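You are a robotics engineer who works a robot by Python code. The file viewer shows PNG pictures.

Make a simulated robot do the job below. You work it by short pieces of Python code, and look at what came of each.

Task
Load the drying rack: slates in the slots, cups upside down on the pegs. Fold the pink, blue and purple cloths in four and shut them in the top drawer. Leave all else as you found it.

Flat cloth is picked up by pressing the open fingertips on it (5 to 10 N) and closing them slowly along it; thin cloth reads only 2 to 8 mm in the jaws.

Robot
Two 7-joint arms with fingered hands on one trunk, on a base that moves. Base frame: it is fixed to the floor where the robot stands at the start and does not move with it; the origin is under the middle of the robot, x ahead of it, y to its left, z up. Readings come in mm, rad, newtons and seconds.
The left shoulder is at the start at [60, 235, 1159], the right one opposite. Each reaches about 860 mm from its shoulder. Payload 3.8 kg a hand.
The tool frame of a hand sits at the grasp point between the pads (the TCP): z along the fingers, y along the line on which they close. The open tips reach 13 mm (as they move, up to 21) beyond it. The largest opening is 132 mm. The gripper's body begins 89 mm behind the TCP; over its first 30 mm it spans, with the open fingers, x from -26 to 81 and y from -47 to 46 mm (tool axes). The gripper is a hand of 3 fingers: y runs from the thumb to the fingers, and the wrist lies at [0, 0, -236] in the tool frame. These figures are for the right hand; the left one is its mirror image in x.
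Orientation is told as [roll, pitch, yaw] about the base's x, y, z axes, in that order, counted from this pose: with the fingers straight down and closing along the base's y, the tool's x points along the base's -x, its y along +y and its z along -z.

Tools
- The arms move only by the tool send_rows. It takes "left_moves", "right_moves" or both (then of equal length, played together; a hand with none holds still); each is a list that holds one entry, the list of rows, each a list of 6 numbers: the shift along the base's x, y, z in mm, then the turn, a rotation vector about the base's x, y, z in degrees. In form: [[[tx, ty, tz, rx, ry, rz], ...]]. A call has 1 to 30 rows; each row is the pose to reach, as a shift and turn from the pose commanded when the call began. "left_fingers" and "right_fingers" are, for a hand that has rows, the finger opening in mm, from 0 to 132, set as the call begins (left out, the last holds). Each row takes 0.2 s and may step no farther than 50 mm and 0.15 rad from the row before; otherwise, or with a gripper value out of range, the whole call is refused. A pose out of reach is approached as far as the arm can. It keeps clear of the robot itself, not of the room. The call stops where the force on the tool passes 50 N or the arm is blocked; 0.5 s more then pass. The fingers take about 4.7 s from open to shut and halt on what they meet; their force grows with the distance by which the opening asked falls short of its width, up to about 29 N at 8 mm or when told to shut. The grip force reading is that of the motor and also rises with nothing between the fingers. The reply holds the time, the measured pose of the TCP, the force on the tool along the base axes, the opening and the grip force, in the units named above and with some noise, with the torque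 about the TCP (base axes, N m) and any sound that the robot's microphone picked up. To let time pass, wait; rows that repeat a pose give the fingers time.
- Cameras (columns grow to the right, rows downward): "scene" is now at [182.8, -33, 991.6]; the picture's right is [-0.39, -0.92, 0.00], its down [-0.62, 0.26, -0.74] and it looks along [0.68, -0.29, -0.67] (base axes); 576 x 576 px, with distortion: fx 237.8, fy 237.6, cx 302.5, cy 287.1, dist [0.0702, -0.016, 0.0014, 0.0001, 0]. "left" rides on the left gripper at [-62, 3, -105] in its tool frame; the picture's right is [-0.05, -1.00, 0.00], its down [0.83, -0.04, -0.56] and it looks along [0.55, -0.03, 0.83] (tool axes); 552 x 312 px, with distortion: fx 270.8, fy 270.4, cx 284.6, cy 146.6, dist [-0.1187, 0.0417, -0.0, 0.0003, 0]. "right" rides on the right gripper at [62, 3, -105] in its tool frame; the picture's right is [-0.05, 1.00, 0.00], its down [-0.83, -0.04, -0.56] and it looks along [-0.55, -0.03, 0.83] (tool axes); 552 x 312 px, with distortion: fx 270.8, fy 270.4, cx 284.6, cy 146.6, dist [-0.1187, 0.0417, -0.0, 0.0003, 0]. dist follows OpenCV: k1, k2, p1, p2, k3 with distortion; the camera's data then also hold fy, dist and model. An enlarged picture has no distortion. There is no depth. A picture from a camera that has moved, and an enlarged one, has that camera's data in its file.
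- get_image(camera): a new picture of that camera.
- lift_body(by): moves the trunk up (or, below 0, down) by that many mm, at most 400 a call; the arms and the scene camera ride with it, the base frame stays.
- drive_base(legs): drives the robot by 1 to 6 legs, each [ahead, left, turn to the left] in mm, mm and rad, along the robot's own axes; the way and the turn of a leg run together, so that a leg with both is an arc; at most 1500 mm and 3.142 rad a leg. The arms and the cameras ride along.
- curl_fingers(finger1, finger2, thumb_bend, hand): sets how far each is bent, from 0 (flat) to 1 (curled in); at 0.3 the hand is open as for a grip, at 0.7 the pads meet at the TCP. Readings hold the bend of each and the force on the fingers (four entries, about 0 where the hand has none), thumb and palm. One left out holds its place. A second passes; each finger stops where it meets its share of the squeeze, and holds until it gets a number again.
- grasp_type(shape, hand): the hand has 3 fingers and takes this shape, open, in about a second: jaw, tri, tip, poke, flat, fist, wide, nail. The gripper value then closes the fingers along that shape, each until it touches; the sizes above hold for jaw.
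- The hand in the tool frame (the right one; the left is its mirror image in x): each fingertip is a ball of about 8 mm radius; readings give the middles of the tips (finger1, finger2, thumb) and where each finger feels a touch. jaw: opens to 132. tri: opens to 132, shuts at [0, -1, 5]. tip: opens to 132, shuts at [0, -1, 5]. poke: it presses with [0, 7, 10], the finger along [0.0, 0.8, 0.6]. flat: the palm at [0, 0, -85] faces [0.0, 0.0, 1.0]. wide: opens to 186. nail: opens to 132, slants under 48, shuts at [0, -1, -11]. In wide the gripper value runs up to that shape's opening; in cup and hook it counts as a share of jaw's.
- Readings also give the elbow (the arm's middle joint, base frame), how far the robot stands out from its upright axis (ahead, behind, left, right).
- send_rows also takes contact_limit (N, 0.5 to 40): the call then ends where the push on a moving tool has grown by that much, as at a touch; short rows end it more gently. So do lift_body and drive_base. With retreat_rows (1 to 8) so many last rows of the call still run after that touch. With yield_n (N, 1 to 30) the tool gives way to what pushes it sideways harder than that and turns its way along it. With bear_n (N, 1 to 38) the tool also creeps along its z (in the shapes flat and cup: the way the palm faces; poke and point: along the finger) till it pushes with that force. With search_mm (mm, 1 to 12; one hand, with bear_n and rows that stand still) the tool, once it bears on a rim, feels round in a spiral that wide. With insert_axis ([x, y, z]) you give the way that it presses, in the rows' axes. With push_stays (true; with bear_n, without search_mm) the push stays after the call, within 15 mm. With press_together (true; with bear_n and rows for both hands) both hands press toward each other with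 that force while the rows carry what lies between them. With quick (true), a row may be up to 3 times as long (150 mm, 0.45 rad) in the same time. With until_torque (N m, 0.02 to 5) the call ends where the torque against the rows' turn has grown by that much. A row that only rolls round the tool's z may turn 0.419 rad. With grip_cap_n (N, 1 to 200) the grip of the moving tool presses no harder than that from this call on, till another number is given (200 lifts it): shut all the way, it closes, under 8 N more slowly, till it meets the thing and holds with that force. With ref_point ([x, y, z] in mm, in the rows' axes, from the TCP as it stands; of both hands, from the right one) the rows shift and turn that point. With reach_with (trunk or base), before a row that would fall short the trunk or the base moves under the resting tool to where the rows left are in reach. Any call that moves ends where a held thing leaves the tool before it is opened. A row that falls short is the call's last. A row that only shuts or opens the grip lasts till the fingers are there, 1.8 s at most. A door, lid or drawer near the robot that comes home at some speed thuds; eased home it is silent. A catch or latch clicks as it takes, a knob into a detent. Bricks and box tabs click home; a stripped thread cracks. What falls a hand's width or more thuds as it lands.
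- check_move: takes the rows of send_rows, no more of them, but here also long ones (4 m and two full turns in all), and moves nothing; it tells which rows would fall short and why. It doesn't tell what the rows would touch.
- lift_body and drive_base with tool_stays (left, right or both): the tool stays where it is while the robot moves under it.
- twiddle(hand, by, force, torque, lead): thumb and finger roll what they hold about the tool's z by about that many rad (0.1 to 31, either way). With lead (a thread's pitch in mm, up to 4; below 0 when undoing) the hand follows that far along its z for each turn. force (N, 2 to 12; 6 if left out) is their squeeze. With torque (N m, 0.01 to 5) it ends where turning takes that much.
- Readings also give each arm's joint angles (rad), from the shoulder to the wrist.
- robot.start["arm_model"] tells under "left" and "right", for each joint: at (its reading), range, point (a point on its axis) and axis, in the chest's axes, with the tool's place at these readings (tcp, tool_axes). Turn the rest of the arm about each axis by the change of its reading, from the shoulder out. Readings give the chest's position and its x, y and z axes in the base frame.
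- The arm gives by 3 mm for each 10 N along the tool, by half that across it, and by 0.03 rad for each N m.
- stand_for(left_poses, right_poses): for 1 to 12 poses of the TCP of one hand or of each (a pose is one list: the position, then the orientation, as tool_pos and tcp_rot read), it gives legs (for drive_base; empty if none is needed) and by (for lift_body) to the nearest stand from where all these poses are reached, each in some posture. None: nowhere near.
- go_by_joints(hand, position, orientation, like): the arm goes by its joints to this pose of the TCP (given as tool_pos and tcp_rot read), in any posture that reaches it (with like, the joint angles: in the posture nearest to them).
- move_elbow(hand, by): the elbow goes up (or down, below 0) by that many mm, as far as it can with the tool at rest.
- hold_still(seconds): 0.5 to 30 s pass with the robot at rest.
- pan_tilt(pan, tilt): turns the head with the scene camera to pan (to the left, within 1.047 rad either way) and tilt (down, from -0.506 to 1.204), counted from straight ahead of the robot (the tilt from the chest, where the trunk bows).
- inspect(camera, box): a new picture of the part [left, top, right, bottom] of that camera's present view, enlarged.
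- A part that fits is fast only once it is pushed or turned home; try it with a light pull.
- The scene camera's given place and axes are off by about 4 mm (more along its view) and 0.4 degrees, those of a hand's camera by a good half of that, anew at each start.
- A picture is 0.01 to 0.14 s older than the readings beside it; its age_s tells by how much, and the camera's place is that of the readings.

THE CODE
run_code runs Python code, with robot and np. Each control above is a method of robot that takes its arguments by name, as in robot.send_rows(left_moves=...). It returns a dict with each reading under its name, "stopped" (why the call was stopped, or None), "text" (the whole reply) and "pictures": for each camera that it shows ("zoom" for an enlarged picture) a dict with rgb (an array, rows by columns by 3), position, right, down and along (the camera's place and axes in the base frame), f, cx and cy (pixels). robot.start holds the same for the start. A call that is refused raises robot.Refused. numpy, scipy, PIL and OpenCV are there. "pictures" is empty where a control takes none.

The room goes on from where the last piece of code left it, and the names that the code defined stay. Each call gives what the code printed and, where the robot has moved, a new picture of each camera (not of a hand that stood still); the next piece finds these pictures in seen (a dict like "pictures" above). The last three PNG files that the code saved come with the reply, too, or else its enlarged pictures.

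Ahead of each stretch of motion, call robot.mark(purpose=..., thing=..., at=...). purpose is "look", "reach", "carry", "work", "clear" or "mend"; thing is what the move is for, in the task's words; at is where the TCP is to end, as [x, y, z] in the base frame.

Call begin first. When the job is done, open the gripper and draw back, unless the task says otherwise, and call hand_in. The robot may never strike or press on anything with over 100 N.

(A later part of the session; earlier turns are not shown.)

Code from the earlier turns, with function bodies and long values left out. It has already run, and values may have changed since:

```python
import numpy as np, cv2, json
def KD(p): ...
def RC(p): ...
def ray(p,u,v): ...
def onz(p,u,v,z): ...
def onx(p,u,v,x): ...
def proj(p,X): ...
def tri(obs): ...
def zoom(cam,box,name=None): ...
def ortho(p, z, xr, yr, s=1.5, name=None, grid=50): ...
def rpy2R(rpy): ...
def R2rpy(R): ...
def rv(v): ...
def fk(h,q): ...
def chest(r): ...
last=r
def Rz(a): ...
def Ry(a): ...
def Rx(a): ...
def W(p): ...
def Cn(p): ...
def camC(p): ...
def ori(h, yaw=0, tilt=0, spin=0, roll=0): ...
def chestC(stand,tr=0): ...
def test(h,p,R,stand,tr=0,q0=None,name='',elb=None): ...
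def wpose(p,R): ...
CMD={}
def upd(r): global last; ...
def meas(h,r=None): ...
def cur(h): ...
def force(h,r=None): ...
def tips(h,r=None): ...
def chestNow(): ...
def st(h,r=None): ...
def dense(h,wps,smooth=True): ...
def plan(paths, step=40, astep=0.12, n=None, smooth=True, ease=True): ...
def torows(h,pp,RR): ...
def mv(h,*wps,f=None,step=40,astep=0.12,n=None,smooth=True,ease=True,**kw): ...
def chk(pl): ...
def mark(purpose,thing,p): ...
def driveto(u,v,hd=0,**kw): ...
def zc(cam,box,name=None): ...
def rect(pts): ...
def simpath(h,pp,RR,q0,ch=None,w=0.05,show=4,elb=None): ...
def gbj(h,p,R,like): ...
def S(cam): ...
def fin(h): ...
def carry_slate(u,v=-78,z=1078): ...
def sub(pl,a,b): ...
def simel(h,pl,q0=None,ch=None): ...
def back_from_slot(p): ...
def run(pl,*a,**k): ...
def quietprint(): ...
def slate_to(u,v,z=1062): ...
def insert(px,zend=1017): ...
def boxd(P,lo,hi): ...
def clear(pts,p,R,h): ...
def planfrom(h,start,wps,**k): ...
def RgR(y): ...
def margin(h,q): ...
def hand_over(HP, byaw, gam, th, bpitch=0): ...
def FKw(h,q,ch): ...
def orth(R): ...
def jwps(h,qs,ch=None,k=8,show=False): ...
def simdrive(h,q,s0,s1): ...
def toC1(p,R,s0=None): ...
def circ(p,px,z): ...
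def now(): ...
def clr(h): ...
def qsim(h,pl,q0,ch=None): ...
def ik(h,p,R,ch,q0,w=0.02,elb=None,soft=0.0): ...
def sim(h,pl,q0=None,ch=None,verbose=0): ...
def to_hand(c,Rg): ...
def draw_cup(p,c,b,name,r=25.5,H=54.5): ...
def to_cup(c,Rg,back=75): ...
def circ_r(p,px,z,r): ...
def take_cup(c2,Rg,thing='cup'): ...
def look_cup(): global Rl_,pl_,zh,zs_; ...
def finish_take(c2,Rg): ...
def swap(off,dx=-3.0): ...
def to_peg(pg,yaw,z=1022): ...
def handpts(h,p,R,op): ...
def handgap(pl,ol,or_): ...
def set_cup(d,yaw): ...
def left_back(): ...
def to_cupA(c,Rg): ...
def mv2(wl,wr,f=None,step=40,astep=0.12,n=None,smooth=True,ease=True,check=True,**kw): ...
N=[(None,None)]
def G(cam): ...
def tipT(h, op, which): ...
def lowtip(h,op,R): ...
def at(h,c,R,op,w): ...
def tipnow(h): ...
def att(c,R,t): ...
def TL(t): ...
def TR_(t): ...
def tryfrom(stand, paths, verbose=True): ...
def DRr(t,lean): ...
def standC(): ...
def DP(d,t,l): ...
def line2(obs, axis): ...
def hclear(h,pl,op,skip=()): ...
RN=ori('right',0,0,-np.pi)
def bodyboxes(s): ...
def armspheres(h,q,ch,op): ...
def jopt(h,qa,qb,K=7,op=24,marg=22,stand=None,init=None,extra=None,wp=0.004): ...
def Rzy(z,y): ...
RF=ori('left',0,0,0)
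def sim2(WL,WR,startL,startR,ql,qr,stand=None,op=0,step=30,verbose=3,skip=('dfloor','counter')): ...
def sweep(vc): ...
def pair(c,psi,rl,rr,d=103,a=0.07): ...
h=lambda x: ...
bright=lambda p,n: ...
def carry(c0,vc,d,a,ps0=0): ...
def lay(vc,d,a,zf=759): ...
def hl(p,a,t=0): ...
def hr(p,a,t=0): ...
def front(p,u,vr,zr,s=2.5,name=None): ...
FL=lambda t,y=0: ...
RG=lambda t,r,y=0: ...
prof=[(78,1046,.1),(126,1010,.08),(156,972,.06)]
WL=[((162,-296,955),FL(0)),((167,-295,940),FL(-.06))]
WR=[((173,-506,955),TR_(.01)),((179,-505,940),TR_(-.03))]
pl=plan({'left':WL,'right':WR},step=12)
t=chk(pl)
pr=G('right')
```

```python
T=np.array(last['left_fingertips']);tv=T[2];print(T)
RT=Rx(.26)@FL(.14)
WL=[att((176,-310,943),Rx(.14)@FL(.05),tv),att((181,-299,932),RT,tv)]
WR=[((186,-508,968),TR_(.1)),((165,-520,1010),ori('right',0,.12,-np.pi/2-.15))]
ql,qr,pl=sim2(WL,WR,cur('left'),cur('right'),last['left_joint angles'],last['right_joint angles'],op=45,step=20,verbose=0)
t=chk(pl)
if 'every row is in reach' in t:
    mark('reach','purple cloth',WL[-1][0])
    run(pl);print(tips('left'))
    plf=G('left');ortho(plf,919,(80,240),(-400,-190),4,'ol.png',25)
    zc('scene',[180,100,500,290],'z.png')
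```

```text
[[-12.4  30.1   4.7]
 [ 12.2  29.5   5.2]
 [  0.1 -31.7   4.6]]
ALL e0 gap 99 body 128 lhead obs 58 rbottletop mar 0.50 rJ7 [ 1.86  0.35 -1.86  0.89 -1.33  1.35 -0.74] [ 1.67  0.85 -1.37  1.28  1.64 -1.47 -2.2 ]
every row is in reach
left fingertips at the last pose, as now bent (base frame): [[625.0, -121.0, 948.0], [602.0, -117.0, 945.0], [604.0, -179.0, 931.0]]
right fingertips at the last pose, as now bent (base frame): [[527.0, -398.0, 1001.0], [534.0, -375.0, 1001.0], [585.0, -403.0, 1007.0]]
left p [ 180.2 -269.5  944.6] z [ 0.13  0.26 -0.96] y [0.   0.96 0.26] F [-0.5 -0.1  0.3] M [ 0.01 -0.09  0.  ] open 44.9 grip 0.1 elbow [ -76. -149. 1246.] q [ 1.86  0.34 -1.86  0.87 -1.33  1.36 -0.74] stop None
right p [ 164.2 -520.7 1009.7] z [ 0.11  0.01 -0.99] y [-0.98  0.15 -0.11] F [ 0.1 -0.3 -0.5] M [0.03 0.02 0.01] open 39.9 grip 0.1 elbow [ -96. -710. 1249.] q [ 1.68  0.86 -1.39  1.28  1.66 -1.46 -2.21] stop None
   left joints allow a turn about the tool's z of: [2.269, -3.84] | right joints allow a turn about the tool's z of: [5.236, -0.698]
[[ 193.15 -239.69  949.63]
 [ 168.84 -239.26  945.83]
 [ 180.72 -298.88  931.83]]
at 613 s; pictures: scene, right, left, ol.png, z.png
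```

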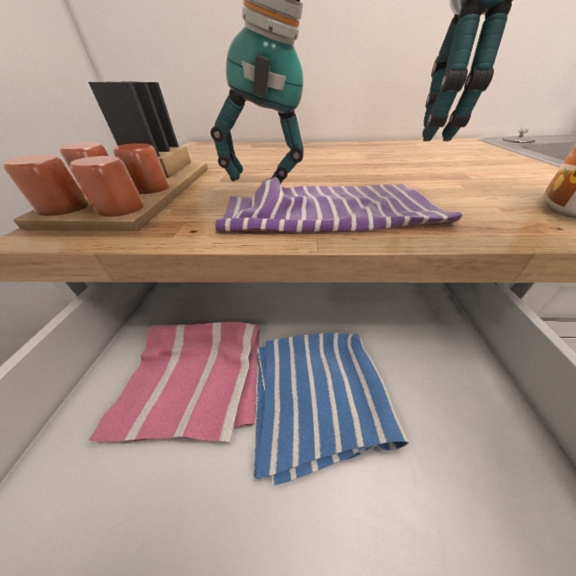

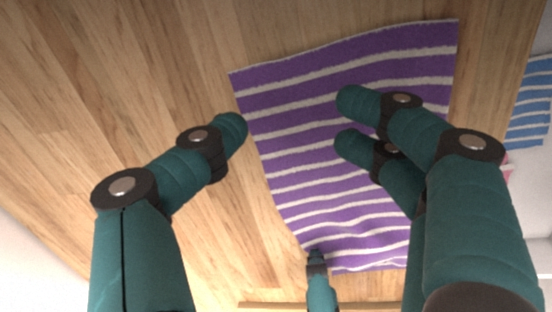

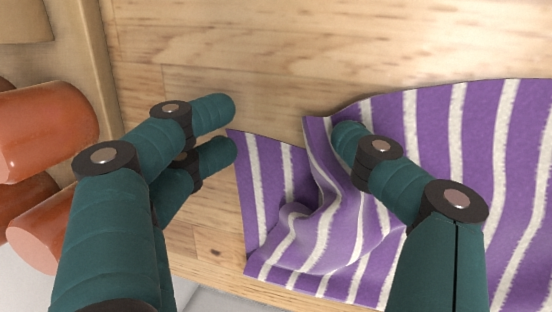

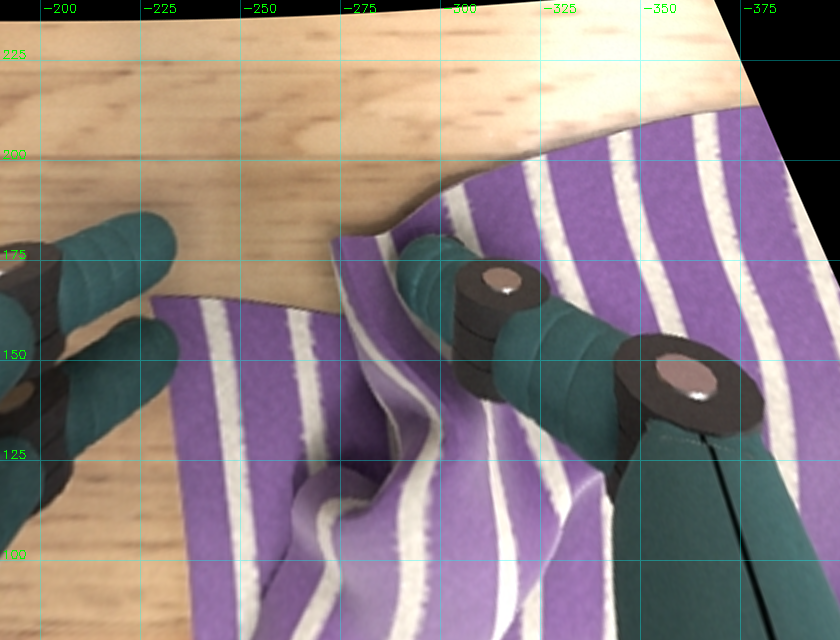

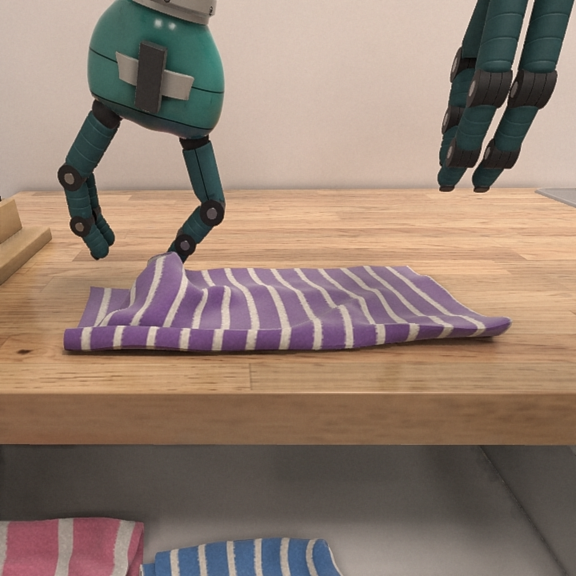

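```python
mark('work','purple cloth',att((201,-264,924),Rx(.24)@FL(.2),tv)[0])
mv('left',att((181,-299,926),RT,tv),n=1,quiet=True)
mv('left',*N,n=1,hold=2,bear_n=3,insert_axis=[0,0,-1]);z0=tips('left')[2][2];print(tips('left'))
pl=plan({'left':[att((201,-264,z0),Rx(.24)@FL(.2),tv)]},step=9);t=chk(pl)
if 'every row is in reach' in t:
    run(pl,bear_n=3,insert_axis=[0,0,-1]);print(tips('left'))
    plf=G('left');ortho(plf,919,(0,240),(-400,-190),3,'ol.png',25)
    zc('scene',[180,100,500,290],'z.png')
```

```text
left joints allow a turn about the tool's z of: [2.269, -3.84]
left p [ 180.5 -270.   936.2] z [ 0.14  0.26 -0.96] y [-0.    0.97  0.26] F [-0.4 -0.1  2.2] M [-0.06 -0.05  0.  ] open 44.9 grip 0.1 elbow [ -76. -150. 1241.] q [ 1.85  0.34 -1.86  0.87 -1.34  1.35 -0.74] stop None
   left joints allow a turn about the tool's z of: [2.269, -3.84]
[[ 193.39 -240.13  941.2 ]
 [ 169.08 -239.73  937.35]
 [ 180.6  -299.34  923.76]]
every row is in reach
left fingertips at the last pose, as now bent (base frame): [[650.0, -89.0, 938.0], [627.0, -85.0, 933.0], [630.0, -146.0, 922.0]]
left p [ 200.2 -234.6  936.2] z [ 0.2   0.23 -0.95] y [-0.    0.97  0.24] F [-0.5 -0.5  2.7] M [-0.1  -0.07 -0.01] open 44.6 grip 0.1 elbow [ -74. -115. 1248.] q [ 1.84  0.44 -1.87  0.96 -1.39  1.25 -0.74] stop None
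   left joints allow a turn about the tool's z of: [2.269, -3.84]
[[ 213.29 -204.86  941.3 ]
 [ 189.29 -204.16  935.89]
 [ 201.46 -264.75  924.76]]
at 617 s; pictures: scene, left, ol.png, z.png
```

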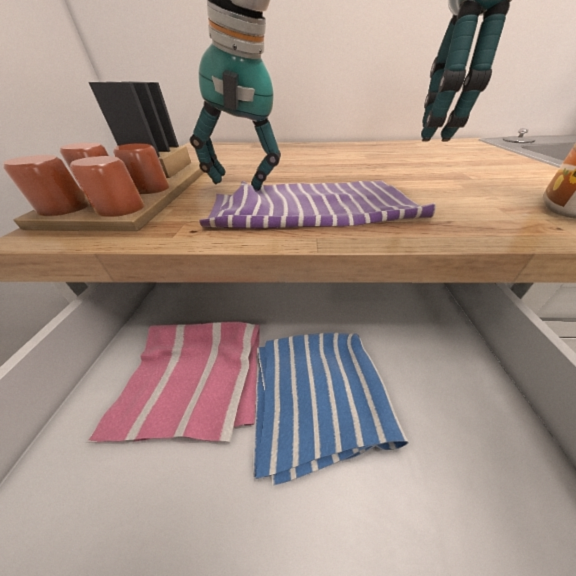

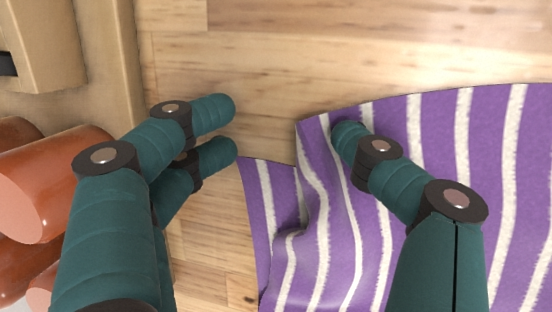

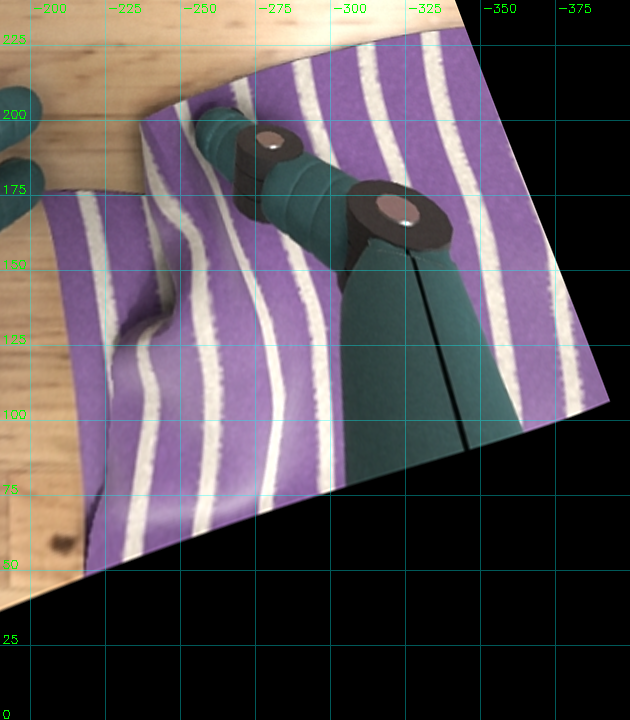

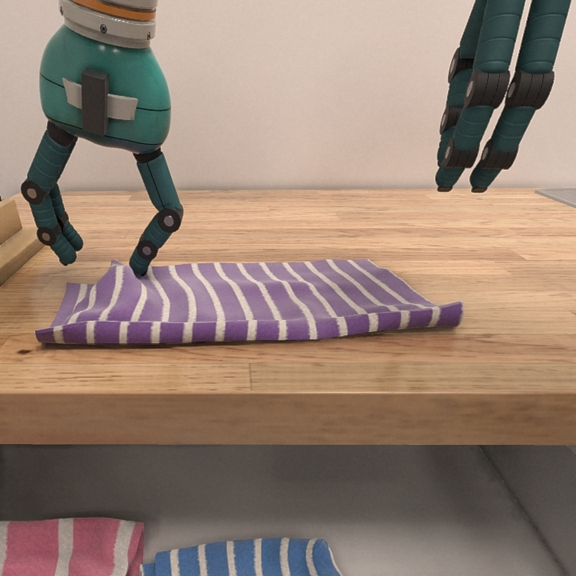

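```python
pr=G('right');ortho(pr,919,(0,270),(-580,-180),2.6,'or.png',25)
p=G('scene');ortho(p,919,(0,270),(-580,-180),2.6,'os.png',25)
```

```text
at 617 s; pictures: or.png, os.png
```

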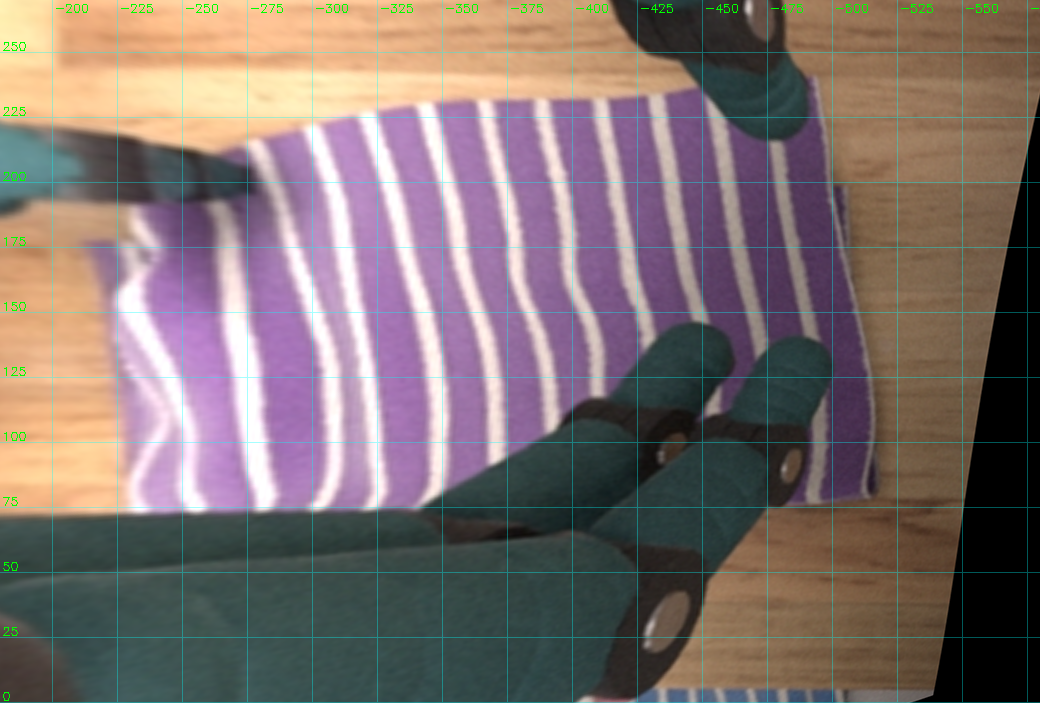

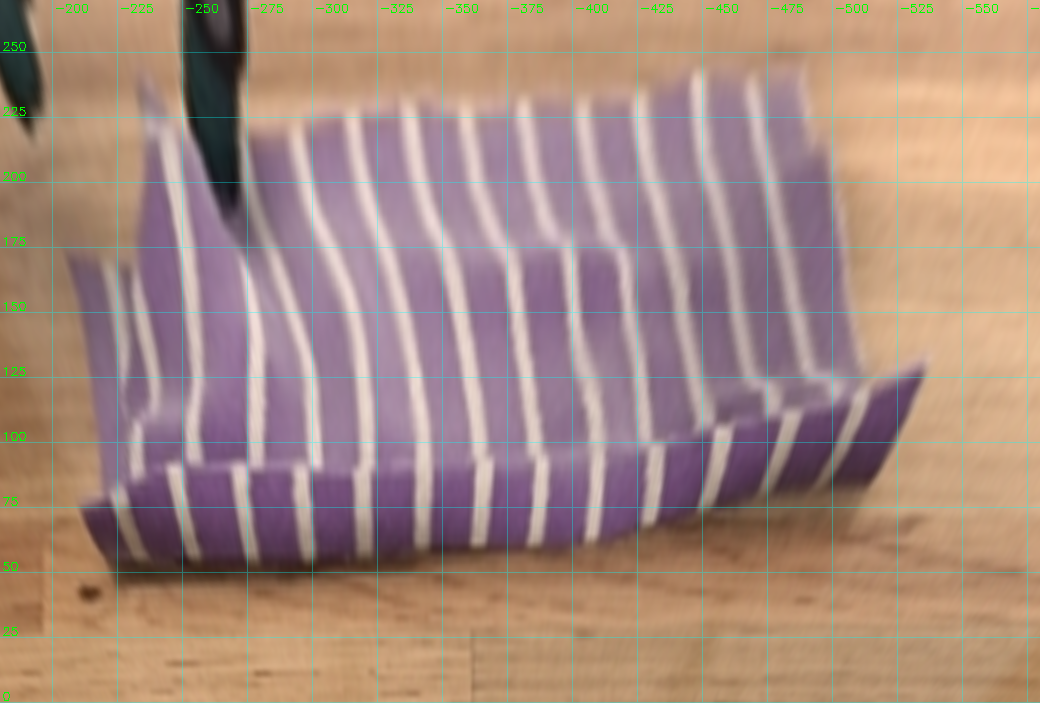

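```python
ps0=.107;D=90;AS=.15;VC=-520
RNp=Rz(ps0)@RN
WL=[((192,-238,965),Rx(.15)@FL(.17)),((160,-228,995),FL(.08)),((145,-222,1005),FL(.04))]
WR=[((140,-480,1010),ori('right',0,.1,-np.pi/2-.6)),((100,-410,995),ori('right',0,.04,-np.pi/2-1.1)),((78,-362,960),RNp)]
print(RN.round(2),ori('right',0,0,-np.pi).round(2),sep='\n')
ql,qr,pl=sim2(WL,WR,cur('left'),cur('right'),last['left_joint angles'],last['right_joint angles'],op=45,step=30,verbose=3)
```

```text
[[-1.  0.  0.]
 [ 0.  1.  0.]
 [ 0.  0. -1.]]
[[-1.  0.  0.]
 [ 0.  1.  0.]
 [ 0.  0. -1.]]
0 [ 200. -236.  940.] e0 gap 135 body 151 lhead obs 44 lcups mar 0.55 rJ6 el [ -75. -114. 1250.] [ -95. -708. 1250.]
3 [ 194. -238.  961.] e0 gap 124 body 167 lhead obs 50 lcups mar 0.55 rJ6 el [ -77.  -99. 1263.] [ -92. -698. 1253.]
6 [ 176. -234.  982.] e0 gap 104 body 190 lhead obs 48 lcups mar 0.53 rJ6 el [ -83.  -70. 1277.] [ -85. -676. 1254.]
9 [ 156. -226.  998.] e0 gap 63 body 177 rhead obs 46 lcups mar 0.54 rJ6 el [ -91.  -42. 1287.] [ -77. -647. 1249.]
12 [ 145. -222. 1005.] e0 gap 45 body 155 rhead obs 47 lcups mar 0.58 rJ6 el [ -93.  -36. 1292.] [ -71. -619. 1234.]
ALL e0 gap 45 body 151 lhead obs 44 lcups mar 0.53 rJ6 [ 1.89  0.73 -1.73  1.21 -1.18  1.33 -0.79] [ 1.73  0.56 -1.46  1.36  1.72 -1.43 -0.53]
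at 617 s; pictures: none, as the robot has not moved
```

```python
pl_a=pl;qa=(ql,qr)
Rlean=Rz(ps0)@Ry(-.1)@Rx(.4)@RN;RFp=Rz(ps0)@RF
pn=np.array([55,-362,937.]);pf=np.array([144,-352,929.])
WL2=[((145,-222,1005),FL(.04)),((146,-290,990),RFp),((144,-345,955),RFp),(pf,RFp)]
WR2=[(pn,Rlean)]*4
q2=sim2(WL2,WR2,WL[-1],((78,-361,928),RNp),ql,qr,op=40,step=30,verbose=0)
c0=(pn+pf)/2
for stand in (None,np.array([-417,-410,0.01])):
    P_=carry(c0,VC,D,AS,ps0)+lay(VC,D,AS)
    q3=sim2([a for a,b in P_],[b for a,b in P_],(pf,RFp),(pn,Rlean),q2[0],q2[1],stand=stand,op=0,step=30,verbose=4)
```

```text
ALL e0 gap 15 body 113 lhead obs 49 lcups mar 0.64 lJ6 [ 1.81  0.3  -1.74  0.83 -1.16  1.31 -0.65] [ 1.5   0.82 -1.35  1.69  1.67 -1.05 -0.55]
0 [ 144. -352.  943.] e0 gap 17 body 113 lhead obs 100 rbottletop mar 0.65 lJ6 el [ -77. -161. 1234.] [ -96. -718. 1198.]
4 [ 127. -351. 1061.] e0 gap 28 body 114 lhead obs 116 rbottletop mar 0.32 lJ6 el [ -90. -189. 1281.] [-106. -731. 1248.]
8 [  47. -367. 1069.] e0 gap 29 body 131 rhead obs 119 rbottletop mar 0.37 lJ6 el [ -94. -153. 1317.] [-132. -775. 1240.]
12 [ -55. -412. 1059.] e0 gap 30 body 93 rhead obs 123 rbottletop mar 0.49 rJ4 el [-103. -152. 1341.] [-174. -824. 1231.]
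16 [-129. -475. 1011.] e0 gap 26 body 53 lhead obs 97 rbottletop mar 0.35 rJ6 el [-100. -186. 1318.] [-203. -849. 1212.]
20 [-186. -475.  917.] e0 gap 24 body 12 lhead obs 65 rdright mar 0.38 rJ4 el [ -86. -190. 1260.] [-203. -848. 1161.]
24 [-118. -475.  840.] e0 gap 28 body 68 lhead obs 16 rdright mar 0.47 rJ4 el [ -90. -212. 1247.] [-200. -841. 1135.]
28 [ -52. -475.  790.] e0 gap 30 body 38 lhead obs 5 rdright mar 0.25 lJ3 el [-127. -282. 1271.] [-215. -847. 1112.]
30 [ -34. -475.  788.] e0 gap 29 body 9 lhead obs 6 rdright mar 0.08 lJ3 el [-172. -336. 1283.] [-226. -851. 1104.]
ALL e0 gap 17 body 9 lhead obs 5 rdright mar 0.08 lJ3 [ 2.29 -0.25 -2.48  1.53 -1.1   0.15  1.87] [ 0.86  1.19 -1.2   2.14  0.92 -1.08 -1.87]
0 [ 144. -352.  943.] e0 gap 17 body 152 rhead obs 84 rbottletop mar 0.70 lJ6 el [ -74. -163. 1247.] [ -77. -728. 1195.]
4 [ 127. -351. 1061.] e0 gap 28 body 151 rhead obs 103 rbottletop mar 0.38 lJ6 el [ -85. -182. 1298.] [ -84. -741. 1246.]
8 [  47. -367. 1069.] e0 gap 29 body 115 rhead obs 103 rbottletop mar 0.41 lJ6 el [ -97. -157. 1331.] [-102. -789. 1236.]
12 [ -55. -412. 1059.] e0 gap 30 body 69 rhead obs 111 rbottletop mar 0.51 rJ4 el [-109. -159. 1356.] [-133. -843. 1220.]
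16 [-129. -475. 1011.] e0 gap 26 body 45 lhead obs 96 rbottletop mar 0.38 rJ6 el [-100. -194. 1338.] [-160. -875. 1193.]
20 [-186. -475.  917.] e0 gap 24 body -0 lhead obs 65 rdright mar 0.39 rJ4 el [ -81. -201. 1279.] [-163. -871. 1137.]
24 [-118. -475.  840.] e0 gap 28 body 74 lhead obs 16 rdright mar 0.48 rJ4 el [ -82. -228. 1267.] [-165. -866. 1114.]
28 [ -52. -475.  790.] e0 gap 30 body 46 lhead obs 5 rdright mar 0.14 lJ3 el [-124. -327. 1295.] [-178. -871. 1092.]
30 [ -34. -475.  788.] e0 gap 29 body 45 lhead obs 6 rdright mar 0.26 lJ3 el [-105. -299. 1278.] [-187. -875. 1082.]
ALL e0 gap 17 body -0 lhead obs 5 rdright mar 0.14 lJ3 [ 2.09  0.09 -2.31  1.73 -1.91  0.42  2.33] [ 0.96  1.03 -1.25  2.13  0.86 -1.19 -1.73]
at 617 s; pictures: none, as the robot has not moved
```

```python
print(last['stands out'])
for stand in ([-435,-420,.01],[-440,-450,.01],[-445,-480,.01],[-450,-420,.01]):
    print(stand)
    P_=carry(c0,VC,D,AS,ps0)+lay(VC,D,AS)
    q3=sim2([a for a,b in P_],[b for a,b in P_],(pf,RFp),(pn,Rlean),q2[0],q2[1],stand=np.array(stand,float),op=0,step=30,verbose=10)
```

```text
[680.0, 280.0, 310.0, 430.0]
[-435, -420, 0.01]
0 [ 144. -352.  943.] e0 gap 17 body 151 lhead obs 96 rbottletop mar 0.66 lJ6 el [ -91. -181. 1238.] [ -91. -721. 1192.]
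10 [ -10. -387. 1065.] e0 gap 29 body 112 rhead obs 118 rbottletop mar 0.46 lJ6 el [-120. -159. 1340.] [-127. -815. 1226.]
20 [-186. -475.  917.] e0 gap 24 body 16 lhead obs 65 rdright mar 0.43 rJ6 el [ -97. -199. 1273.] [-170. -868. 1134.]
30 [ -34. -475.  788.] e0 gap 29 body 55 lhead obs 6 rdright mar 0.23 lJ3 el [-119. -300. 1277.] [-193. -873. 1082.]
ALL e0 gap 17 body 16 lhead obs 5 rdright mar 0.17 lJ3 [ 2.08  0.11 -2.33  1.7  -1.86  0.39  2.24] [ 0.99  0.99 -1.26  2.07  0.89 -1.19 -1.75]
[-440, -450, 0.01]
0 [ 144. -352.  943.] e0 gap 17 body 147 rhead obs 96 rbottletop mar 0.67 lJ6 el [ -97. -190. 1240.] [ -91. -721. 1191.]
10 [ -10. -387. 1065.] e0 gap 29 body 114 rhead obs 113 rbottletop mar 0.46 lJ6 el [-129. -166. 1342.] [-118. -818. 1224.]
20 [-186. -475.  917.] e0 gap 24 body 21 lhead obs 65 rdright mar 0.44 rJ6 el [-103. -204. 1278.] [-157. -874. 1126.]
30 [ -34. -475.  788.] e0 gap 29 body 66 lhead obs 6 rdright mar 0.28 lJ3 el [-109. -286. 1270.] [-178. -879. 1078.]
ALL e0 gap 17 body 21 lhead obs 5 rdright mar 0.14 lJ3 [ 2.01  0.24 -2.29  1.76 -1.96  0.46  2.22] [ 1.05  0.9  -1.3   2.03  0.89 -1.21 -1.7 ]
[-445, -480, 0.01]
0 [ 144. -352.  943.] e0 gap 17 body 133 rhead obs 98 rbottletop mar 0.67 lJ6 el [-104. -202. 1241.] [ -94. -720. 1189.]
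10 [ -10. -387. 1065.] e0 gap 29 body 119 rhead obs 110 rbottletop mar 0.45 lJ6 el [-139. -175. 1343.] [-112. -820. 1223.]
20 [-186. -475.  917.] e0 gap 24 body 26 lhead obs 65 rdright mar 0.44 rJ6 el [-111. -208. 1281.] [-147. -878. 1120.]
30 [ -34. -475.  788.] e0 gap 29 body 77 lhead obs 6 rdright mar 0.29 lJ3 el [-107. -279. 1265.] [-165. -883. 1076.]
ALL e0 gap 17 body 26 lhead obs 5 rdright mar 0.13 lJ3 [ 1.96  0.35 -2.27  1.81 -2.03  0.5   2.18] [ 1.1   0.82 -1.33  1.98  0.89 -1.22 -1.65]
[-450, -420, 0.01]
0 [ 144. -352.  943.] e0 gap 17 body 135 lhead obs 107 rbottletop mar 0.63 lJ6 el [-105. -199. 1228.] [-104. -714. 1190.]
10 [ -10. -387. 1065.] e0 gap 29 body 127 rhead obs 121 rbottletop mar 0.44 lJ6 el [-132. -168. 1335.] [-138. -809. 1225.]
20 [-186. -475.  917.] e0 gap 24 body 31 lhead obs 65 rdright mar 0.41 rJ6 el [-111. -200. 1270.] [-181. -863. 1134.]
30 [ -34. -475.  788.] e0 gap 29 body 54 lhead obs 6 rdright mar 0.15 lJ3 el [-144. -319. 1283.] [-203. -869. 1083.]
ALL e0 gap 17 body 31 lhead obs 5 rdright mar 0.03 lJ3 [ 2.13  0.05 -2.42  1.65 -1.73  0.28  2.18] [ 1.01  0.97 -1.26  2.01  0.92 -1.17 -1.79]
at 617 s; pictures: none, as the robot has not moved
```

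```python
CMD.pop('left',None)
pl=plan({'left':WL,'right':WR},step=30);t=chk(pl)
if 'every row is in reach' in t:
    mark('reach','purple cloth',(78,-361,928))
    run(pl,{'left':40,'right':40})
    pr=G('right');ortho(pr,920,(20,270),(-560,-180),2.7,'or.png',25);print(tips('right'))
    plf=G('left');ortho(plf,919,(20,270),(-560,-180),2.7,'ol.png',25)
```

```text
every row is in reach
left fingertips at the last pose, as now bent (base frame): [[597.0, -68.0, 998.0], [573.0, -65.0, 997.0], [576.0, -128.0, 998.0]]
right fingertips at the last pose, as now bent (base frame): [[484.0, -196.0, 954.0], [508.0, -197.0, 954.0], [493.0, -254.0, 954.0]]
left p [ 143.2 -221.6 1002.3] z [ 0.04 -0.   -1.  ] y [0. 1. 0.] F [-0.2  0.1  0.1] M [-0.   -0.05  0.02] open 38.6 grip 0.0 elbow [ -93.  -34. 1291.] q [ 1.88  0.73 -1.73  1.23 -1.19  1.33 -0.79] stop None
right p [  77.5 -361.5  959.2] z [ 0.01  0.02 -1.  ] y [-0.11  0.99  0.02] F [ 0.3 -0.3  0. ] M [0.03 0.05 0.  ] open 39.9 grip 0.0 elbow [ -71. -624. 1234.] q [ 1.72  0.58 -1.46  1.39  1.71 -1.4  -0.53] stop None
   left joints allow a turn about the tool's z of: [2.269, -4.189] | right joints allow a turn about the tool's z of: [4.014, -2.443]
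[[  62.64 -334.55  954.7 ]
 [  86.14 -332.42  955.27]
 [  81.12 -389.85  955.36]]
at 620 s; pictures: scene, right, left, or.png, ol.png
```

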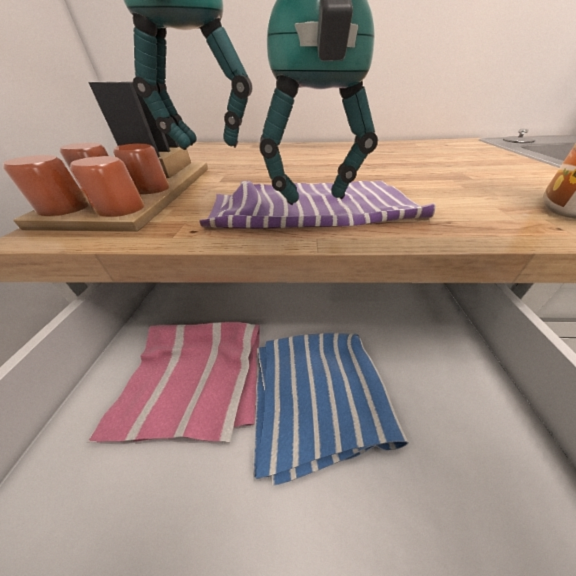

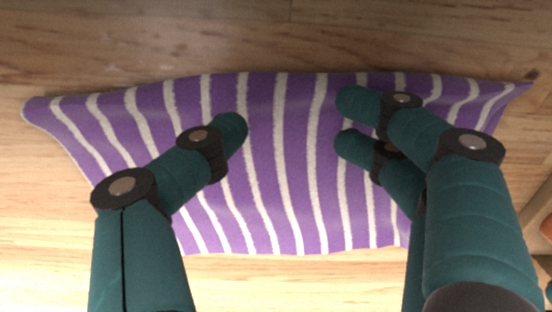

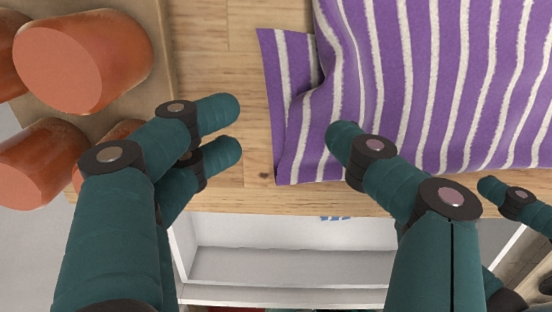

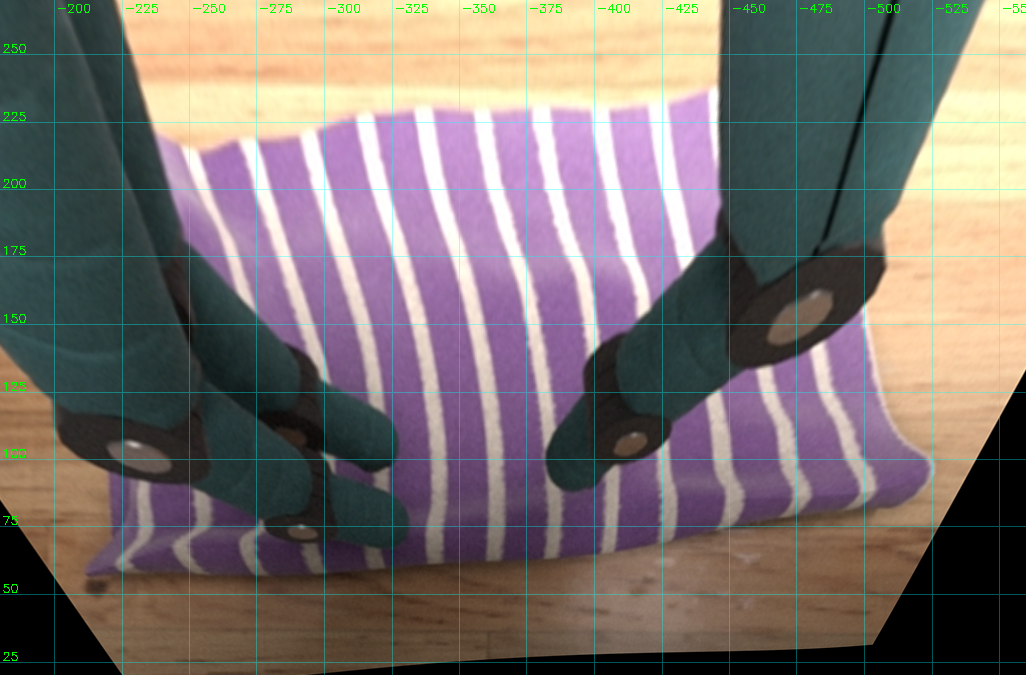

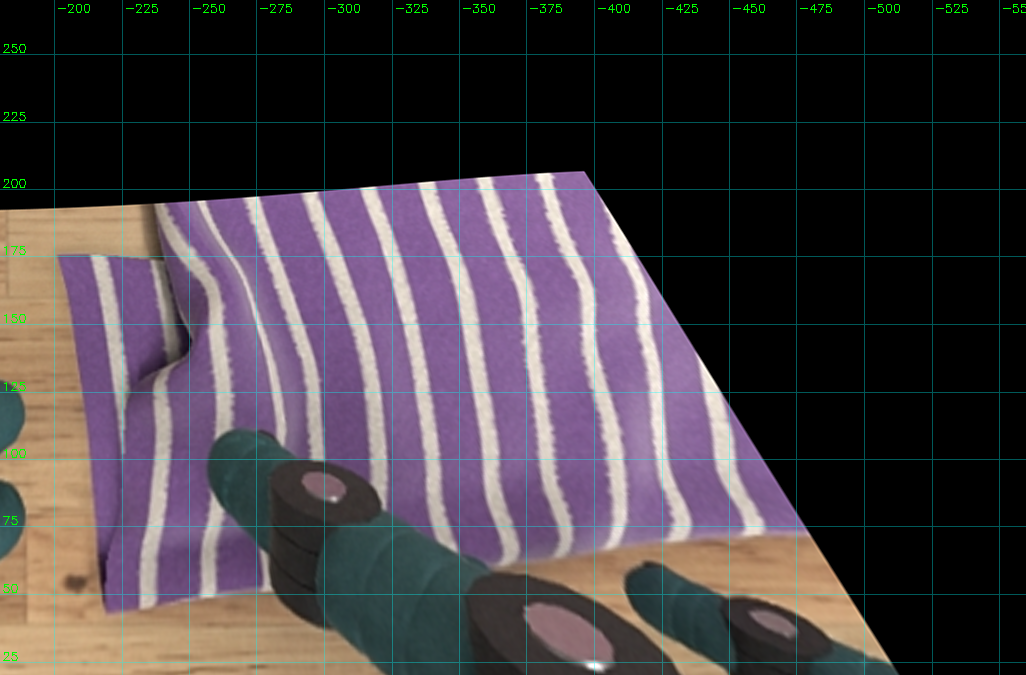

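```python
mv('right',((80,-362,936),RNp),step=15,quiet=True)
mv('right',*N,n=1,hold=5,bear_n=7)
mark('work','purple cloth',(80,-362,929))
mv('right',*N,n=1,hold=9,f=0,bear_n=7,grip_cap_n=20);fin('right')
bright(G('right'),'r.png')
pn=np.array([57,-363,938.])
WL2=[((143,-240,1003),FL(.03,.04)),((146,-290,990),RFp),((146,-345,962),RFp)]
WR2=[((68,-362,935),Rz(ps0)@Ry(-.07)@Rx(.22)@RN),(pn,Rlean),(pn,Rlean)]
ql,qr,pl=sim2(WL2,WR2,cur('left'),cur('right'),last['left_joint angles'],last['right_joint angles'],op=40,step=25,verbose=2)
t=chk(pl)
```

```text
right joints allow a turn about the tool's z of: [4.014, -2.443]
right p [  80.5 -361.3  927.6] z [ 0.01  0.02 -1.  ] y [-0.11  0.99  0.02] F [-0.4 -1.   9.4] M [-0.02  0.04  0.01] open 40.3 grip 0.1 elbow [ -70. -620. 1219.] q [ 1.69  0.55 -1.5   1.36  1.69 -1.35 -0.54] stop None
   right joints allow a turn about the tool's z of: [3.491, -2.443]
right p [  80.5 -361.1  927.5] z [ 0.01  0.02 -1.  ] y [-0.11  0.99  0.02] F [-0.3 -1.2  8.2] M [0.   0.04 0.01] open 3.0 grip 20.0 elbow [ -69. -620. 1219.] q [ 1.69  0.55 -1.5   1.36  1.68 -1.35 -0.54] stop None
   right joints allow a turn about the tool's z of: [3.491, -2.443]
[0.1, 0.1, 0.0, 0.0, 0.0, 0.0] [[12.1, 8.0, 5.4], [-12.9, 2.5, 5.0], [-0.4, -13.2, 4.3]] None
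0 [ 144. -225. 1004.] e0 gap 52 body 159 rhead obs 50 lcups mar 0.67 lJ6 el [ -93.  -38. 1291.] [ -72. -635. 1218.]
2 [ 143. -249. 1002.] e0 gap 60 body 167 rhead obs 70 lcups mar 0.66 lJ6 el [ -87.  -59. 1287.] [ -84. -687. 1208.]
4 [ 146. -295.  988.] e0 gap 57 body 162 rhead obs 100 rbottletop mar 0.64 lJ6 el [ -79. -104. 1271.] [ -96. -717. 1196.]
6 [ 146. -335.  968.] e0 gap 32 body 133 lhead obs 100 rbottletop mar 0.64 lJ6 el [ -77. -142. 1253.] [ -96. -717. 1196.]
7 [ 146. -345.  962.] e0 gap 24 body 124 lhead obs 100 rbottletop mar 0.64 lJ6 el [ -77. -152. 1248.] [ -96. -717. 1196.]
ALL e0 gap 24 body 124 lhead obs 50 lcups mar 0.64 lJ6 [ 1.85  0.34 -1.72  0.85 -1.14  1.36 -0.66] [ 1.51  0.83 -1.36  1.68  1.68 -1.04 -0.56]
every row is in reach
left fingertips at the last pose, as now bent (base frame): [[577.0, -191.0, 955.0], [553.0, -190.0, 955.0], [563.0, -247.0, 957.0]]
right fingertips at the last pose, as now bent (base frame): [[462.0, -214.0, 932.0], [486.0, -220.0, 932.0], [474.0, -234.0, 926.0]]
at 627 s; pictures: scene, right, r.png
```

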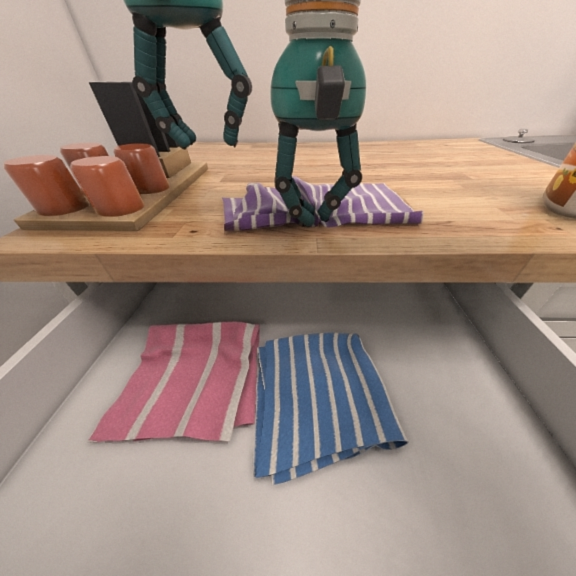

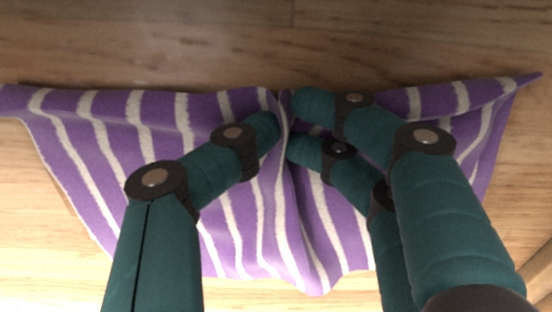

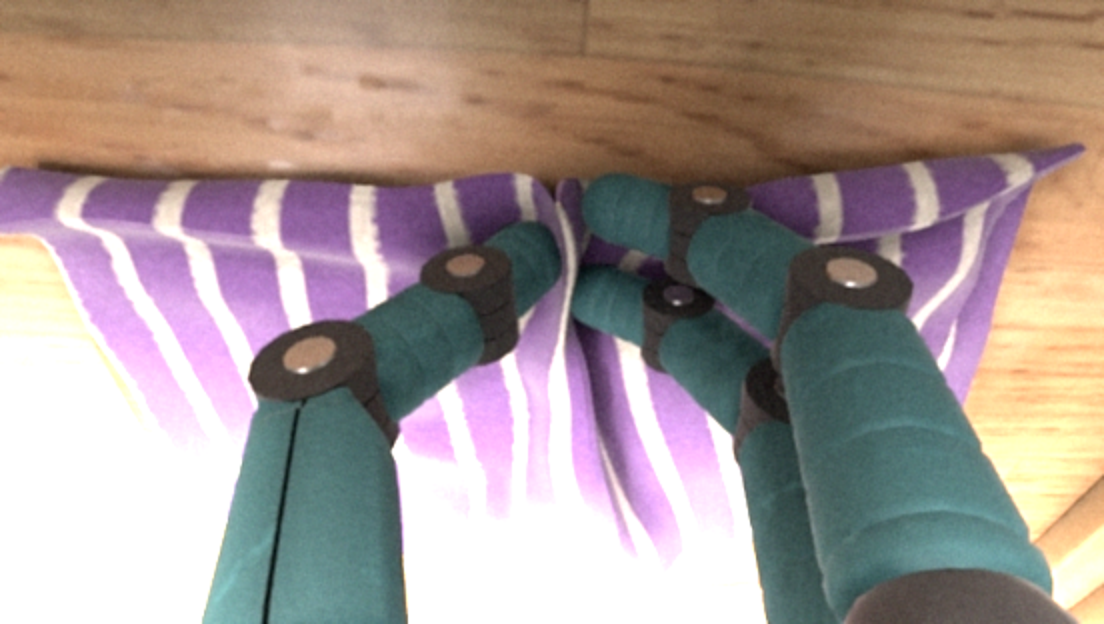

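```python
mark('reach','purple cloth',(146,-352,929))
run(pl)
plf=G('left');ortho(plf,920,(20,240),(-520,-200),3.2,'ol.png',25);print(tips('left'))
bright(plf,'l.png')
```

```text
left p [ 145.1 -344.7  960.5] z [-0. -0. -1.] y [-0.1   0.99 -0.  ] F [-0.1  0.3  0.1] M [-0.04 -0.03  0.02] open 38.6 grip 0.0 elbow [ -76. -150. 1246.] q [ 1.85  0.35 -1.7   0.86 -1.16  1.37 -0.65] stop None
right p [  56.8 -363.3  934.9] z [ 0.05  0.4  -0.92] y [-0.14  0.91  0.39] F [ 0.1 -0.5  0.3] M [ 0.08 -0.03  0.  ] open 3.0 grip 19.9 elbow [ -96. -719. 1191.] q [ 1.5   0.83 -1.35  1.69  1.67 -1.04 -0.56] stop None
   left joints allow a turn about the tool's z of: [2.269, -3.84] | right joints allow a turn about the tool's z of: [4.189, -2.443]
[[ 154.38 -315.45  954.28]
 [ 130.72 -318.    953.92]
 [ 148.23 -373.59  956.5 ]]
at 629 s; pictures: scene, right, left, ol.png, l.png
```

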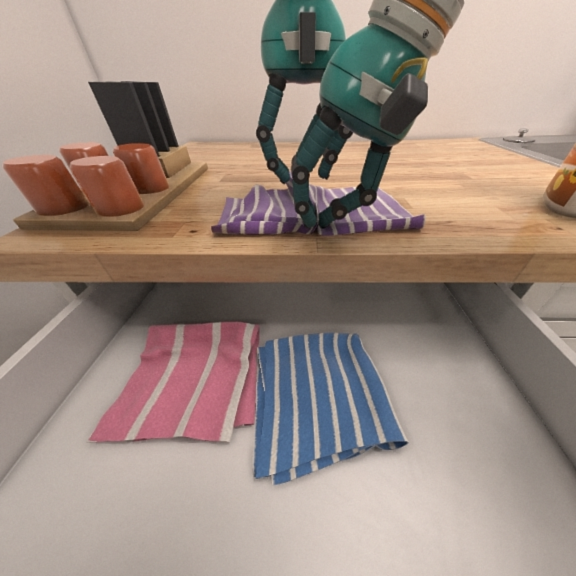

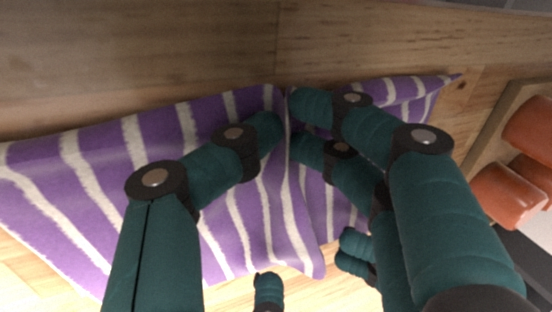

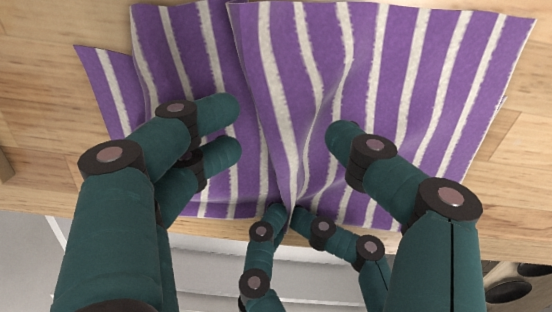

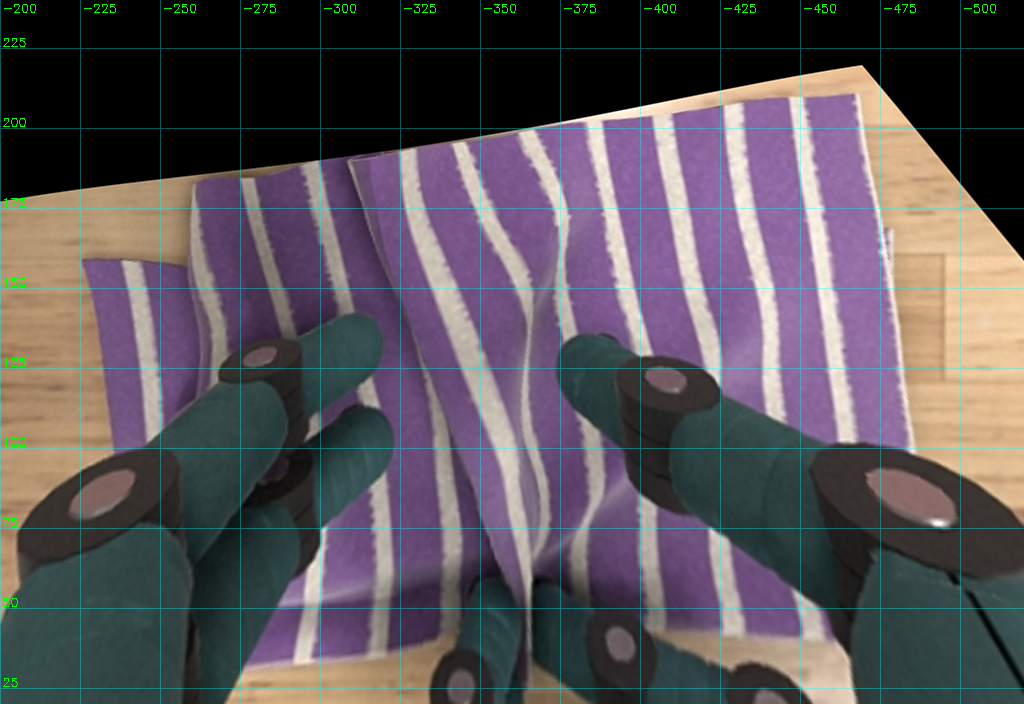

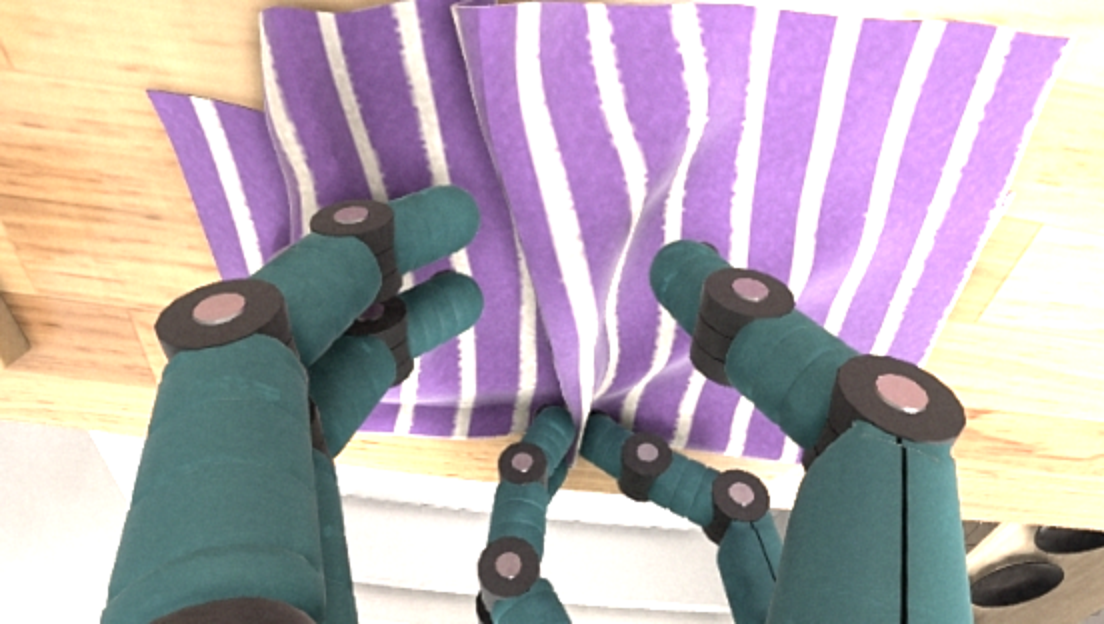

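```python
WL3=[((146,-340,945),RFp),((146,-340,935),RFp)]
mv('left',*WL3,step=14,quiet=True)
mv('left',((146,-348,934),RFp),n=2,hold=1,f=23)
plf=G('left');bright(plf,'l.png');print(tips('left'))
print(min(handgap({'left':(np.array([meas('left')[0]]),np.array([meas('left')[1]])),'right':(np.array([meas('right')[0]]),np.array([meas('right')[1]]))},23,3)))
```

```text
left joints allow a turn about the tool's z of: [2.269, -3.84]
left p [ 146.2 -348.   934.3] z [-0. -0. -1.] y [-0.1   0.99 -0.  ] F [-0.5  0.2  0.1] M [-0.01 -0.05  0.01] open 17.8 grip 8.3 elbow [ -75. -156. 1229.] q [ 1.81  0.31 -1.71  0.83 -1.18  1.34 -0.66] stop None
   left joints allow a turn about the tool's z of: [2.269, -3.84]
[[ 157.68 -337.    932.17]
 [ 132.57 -338.29  931.73]
 [ 146.13 -355.59  935.8 ]]
19
at 631 s; pictures: scene, left, l.png
```

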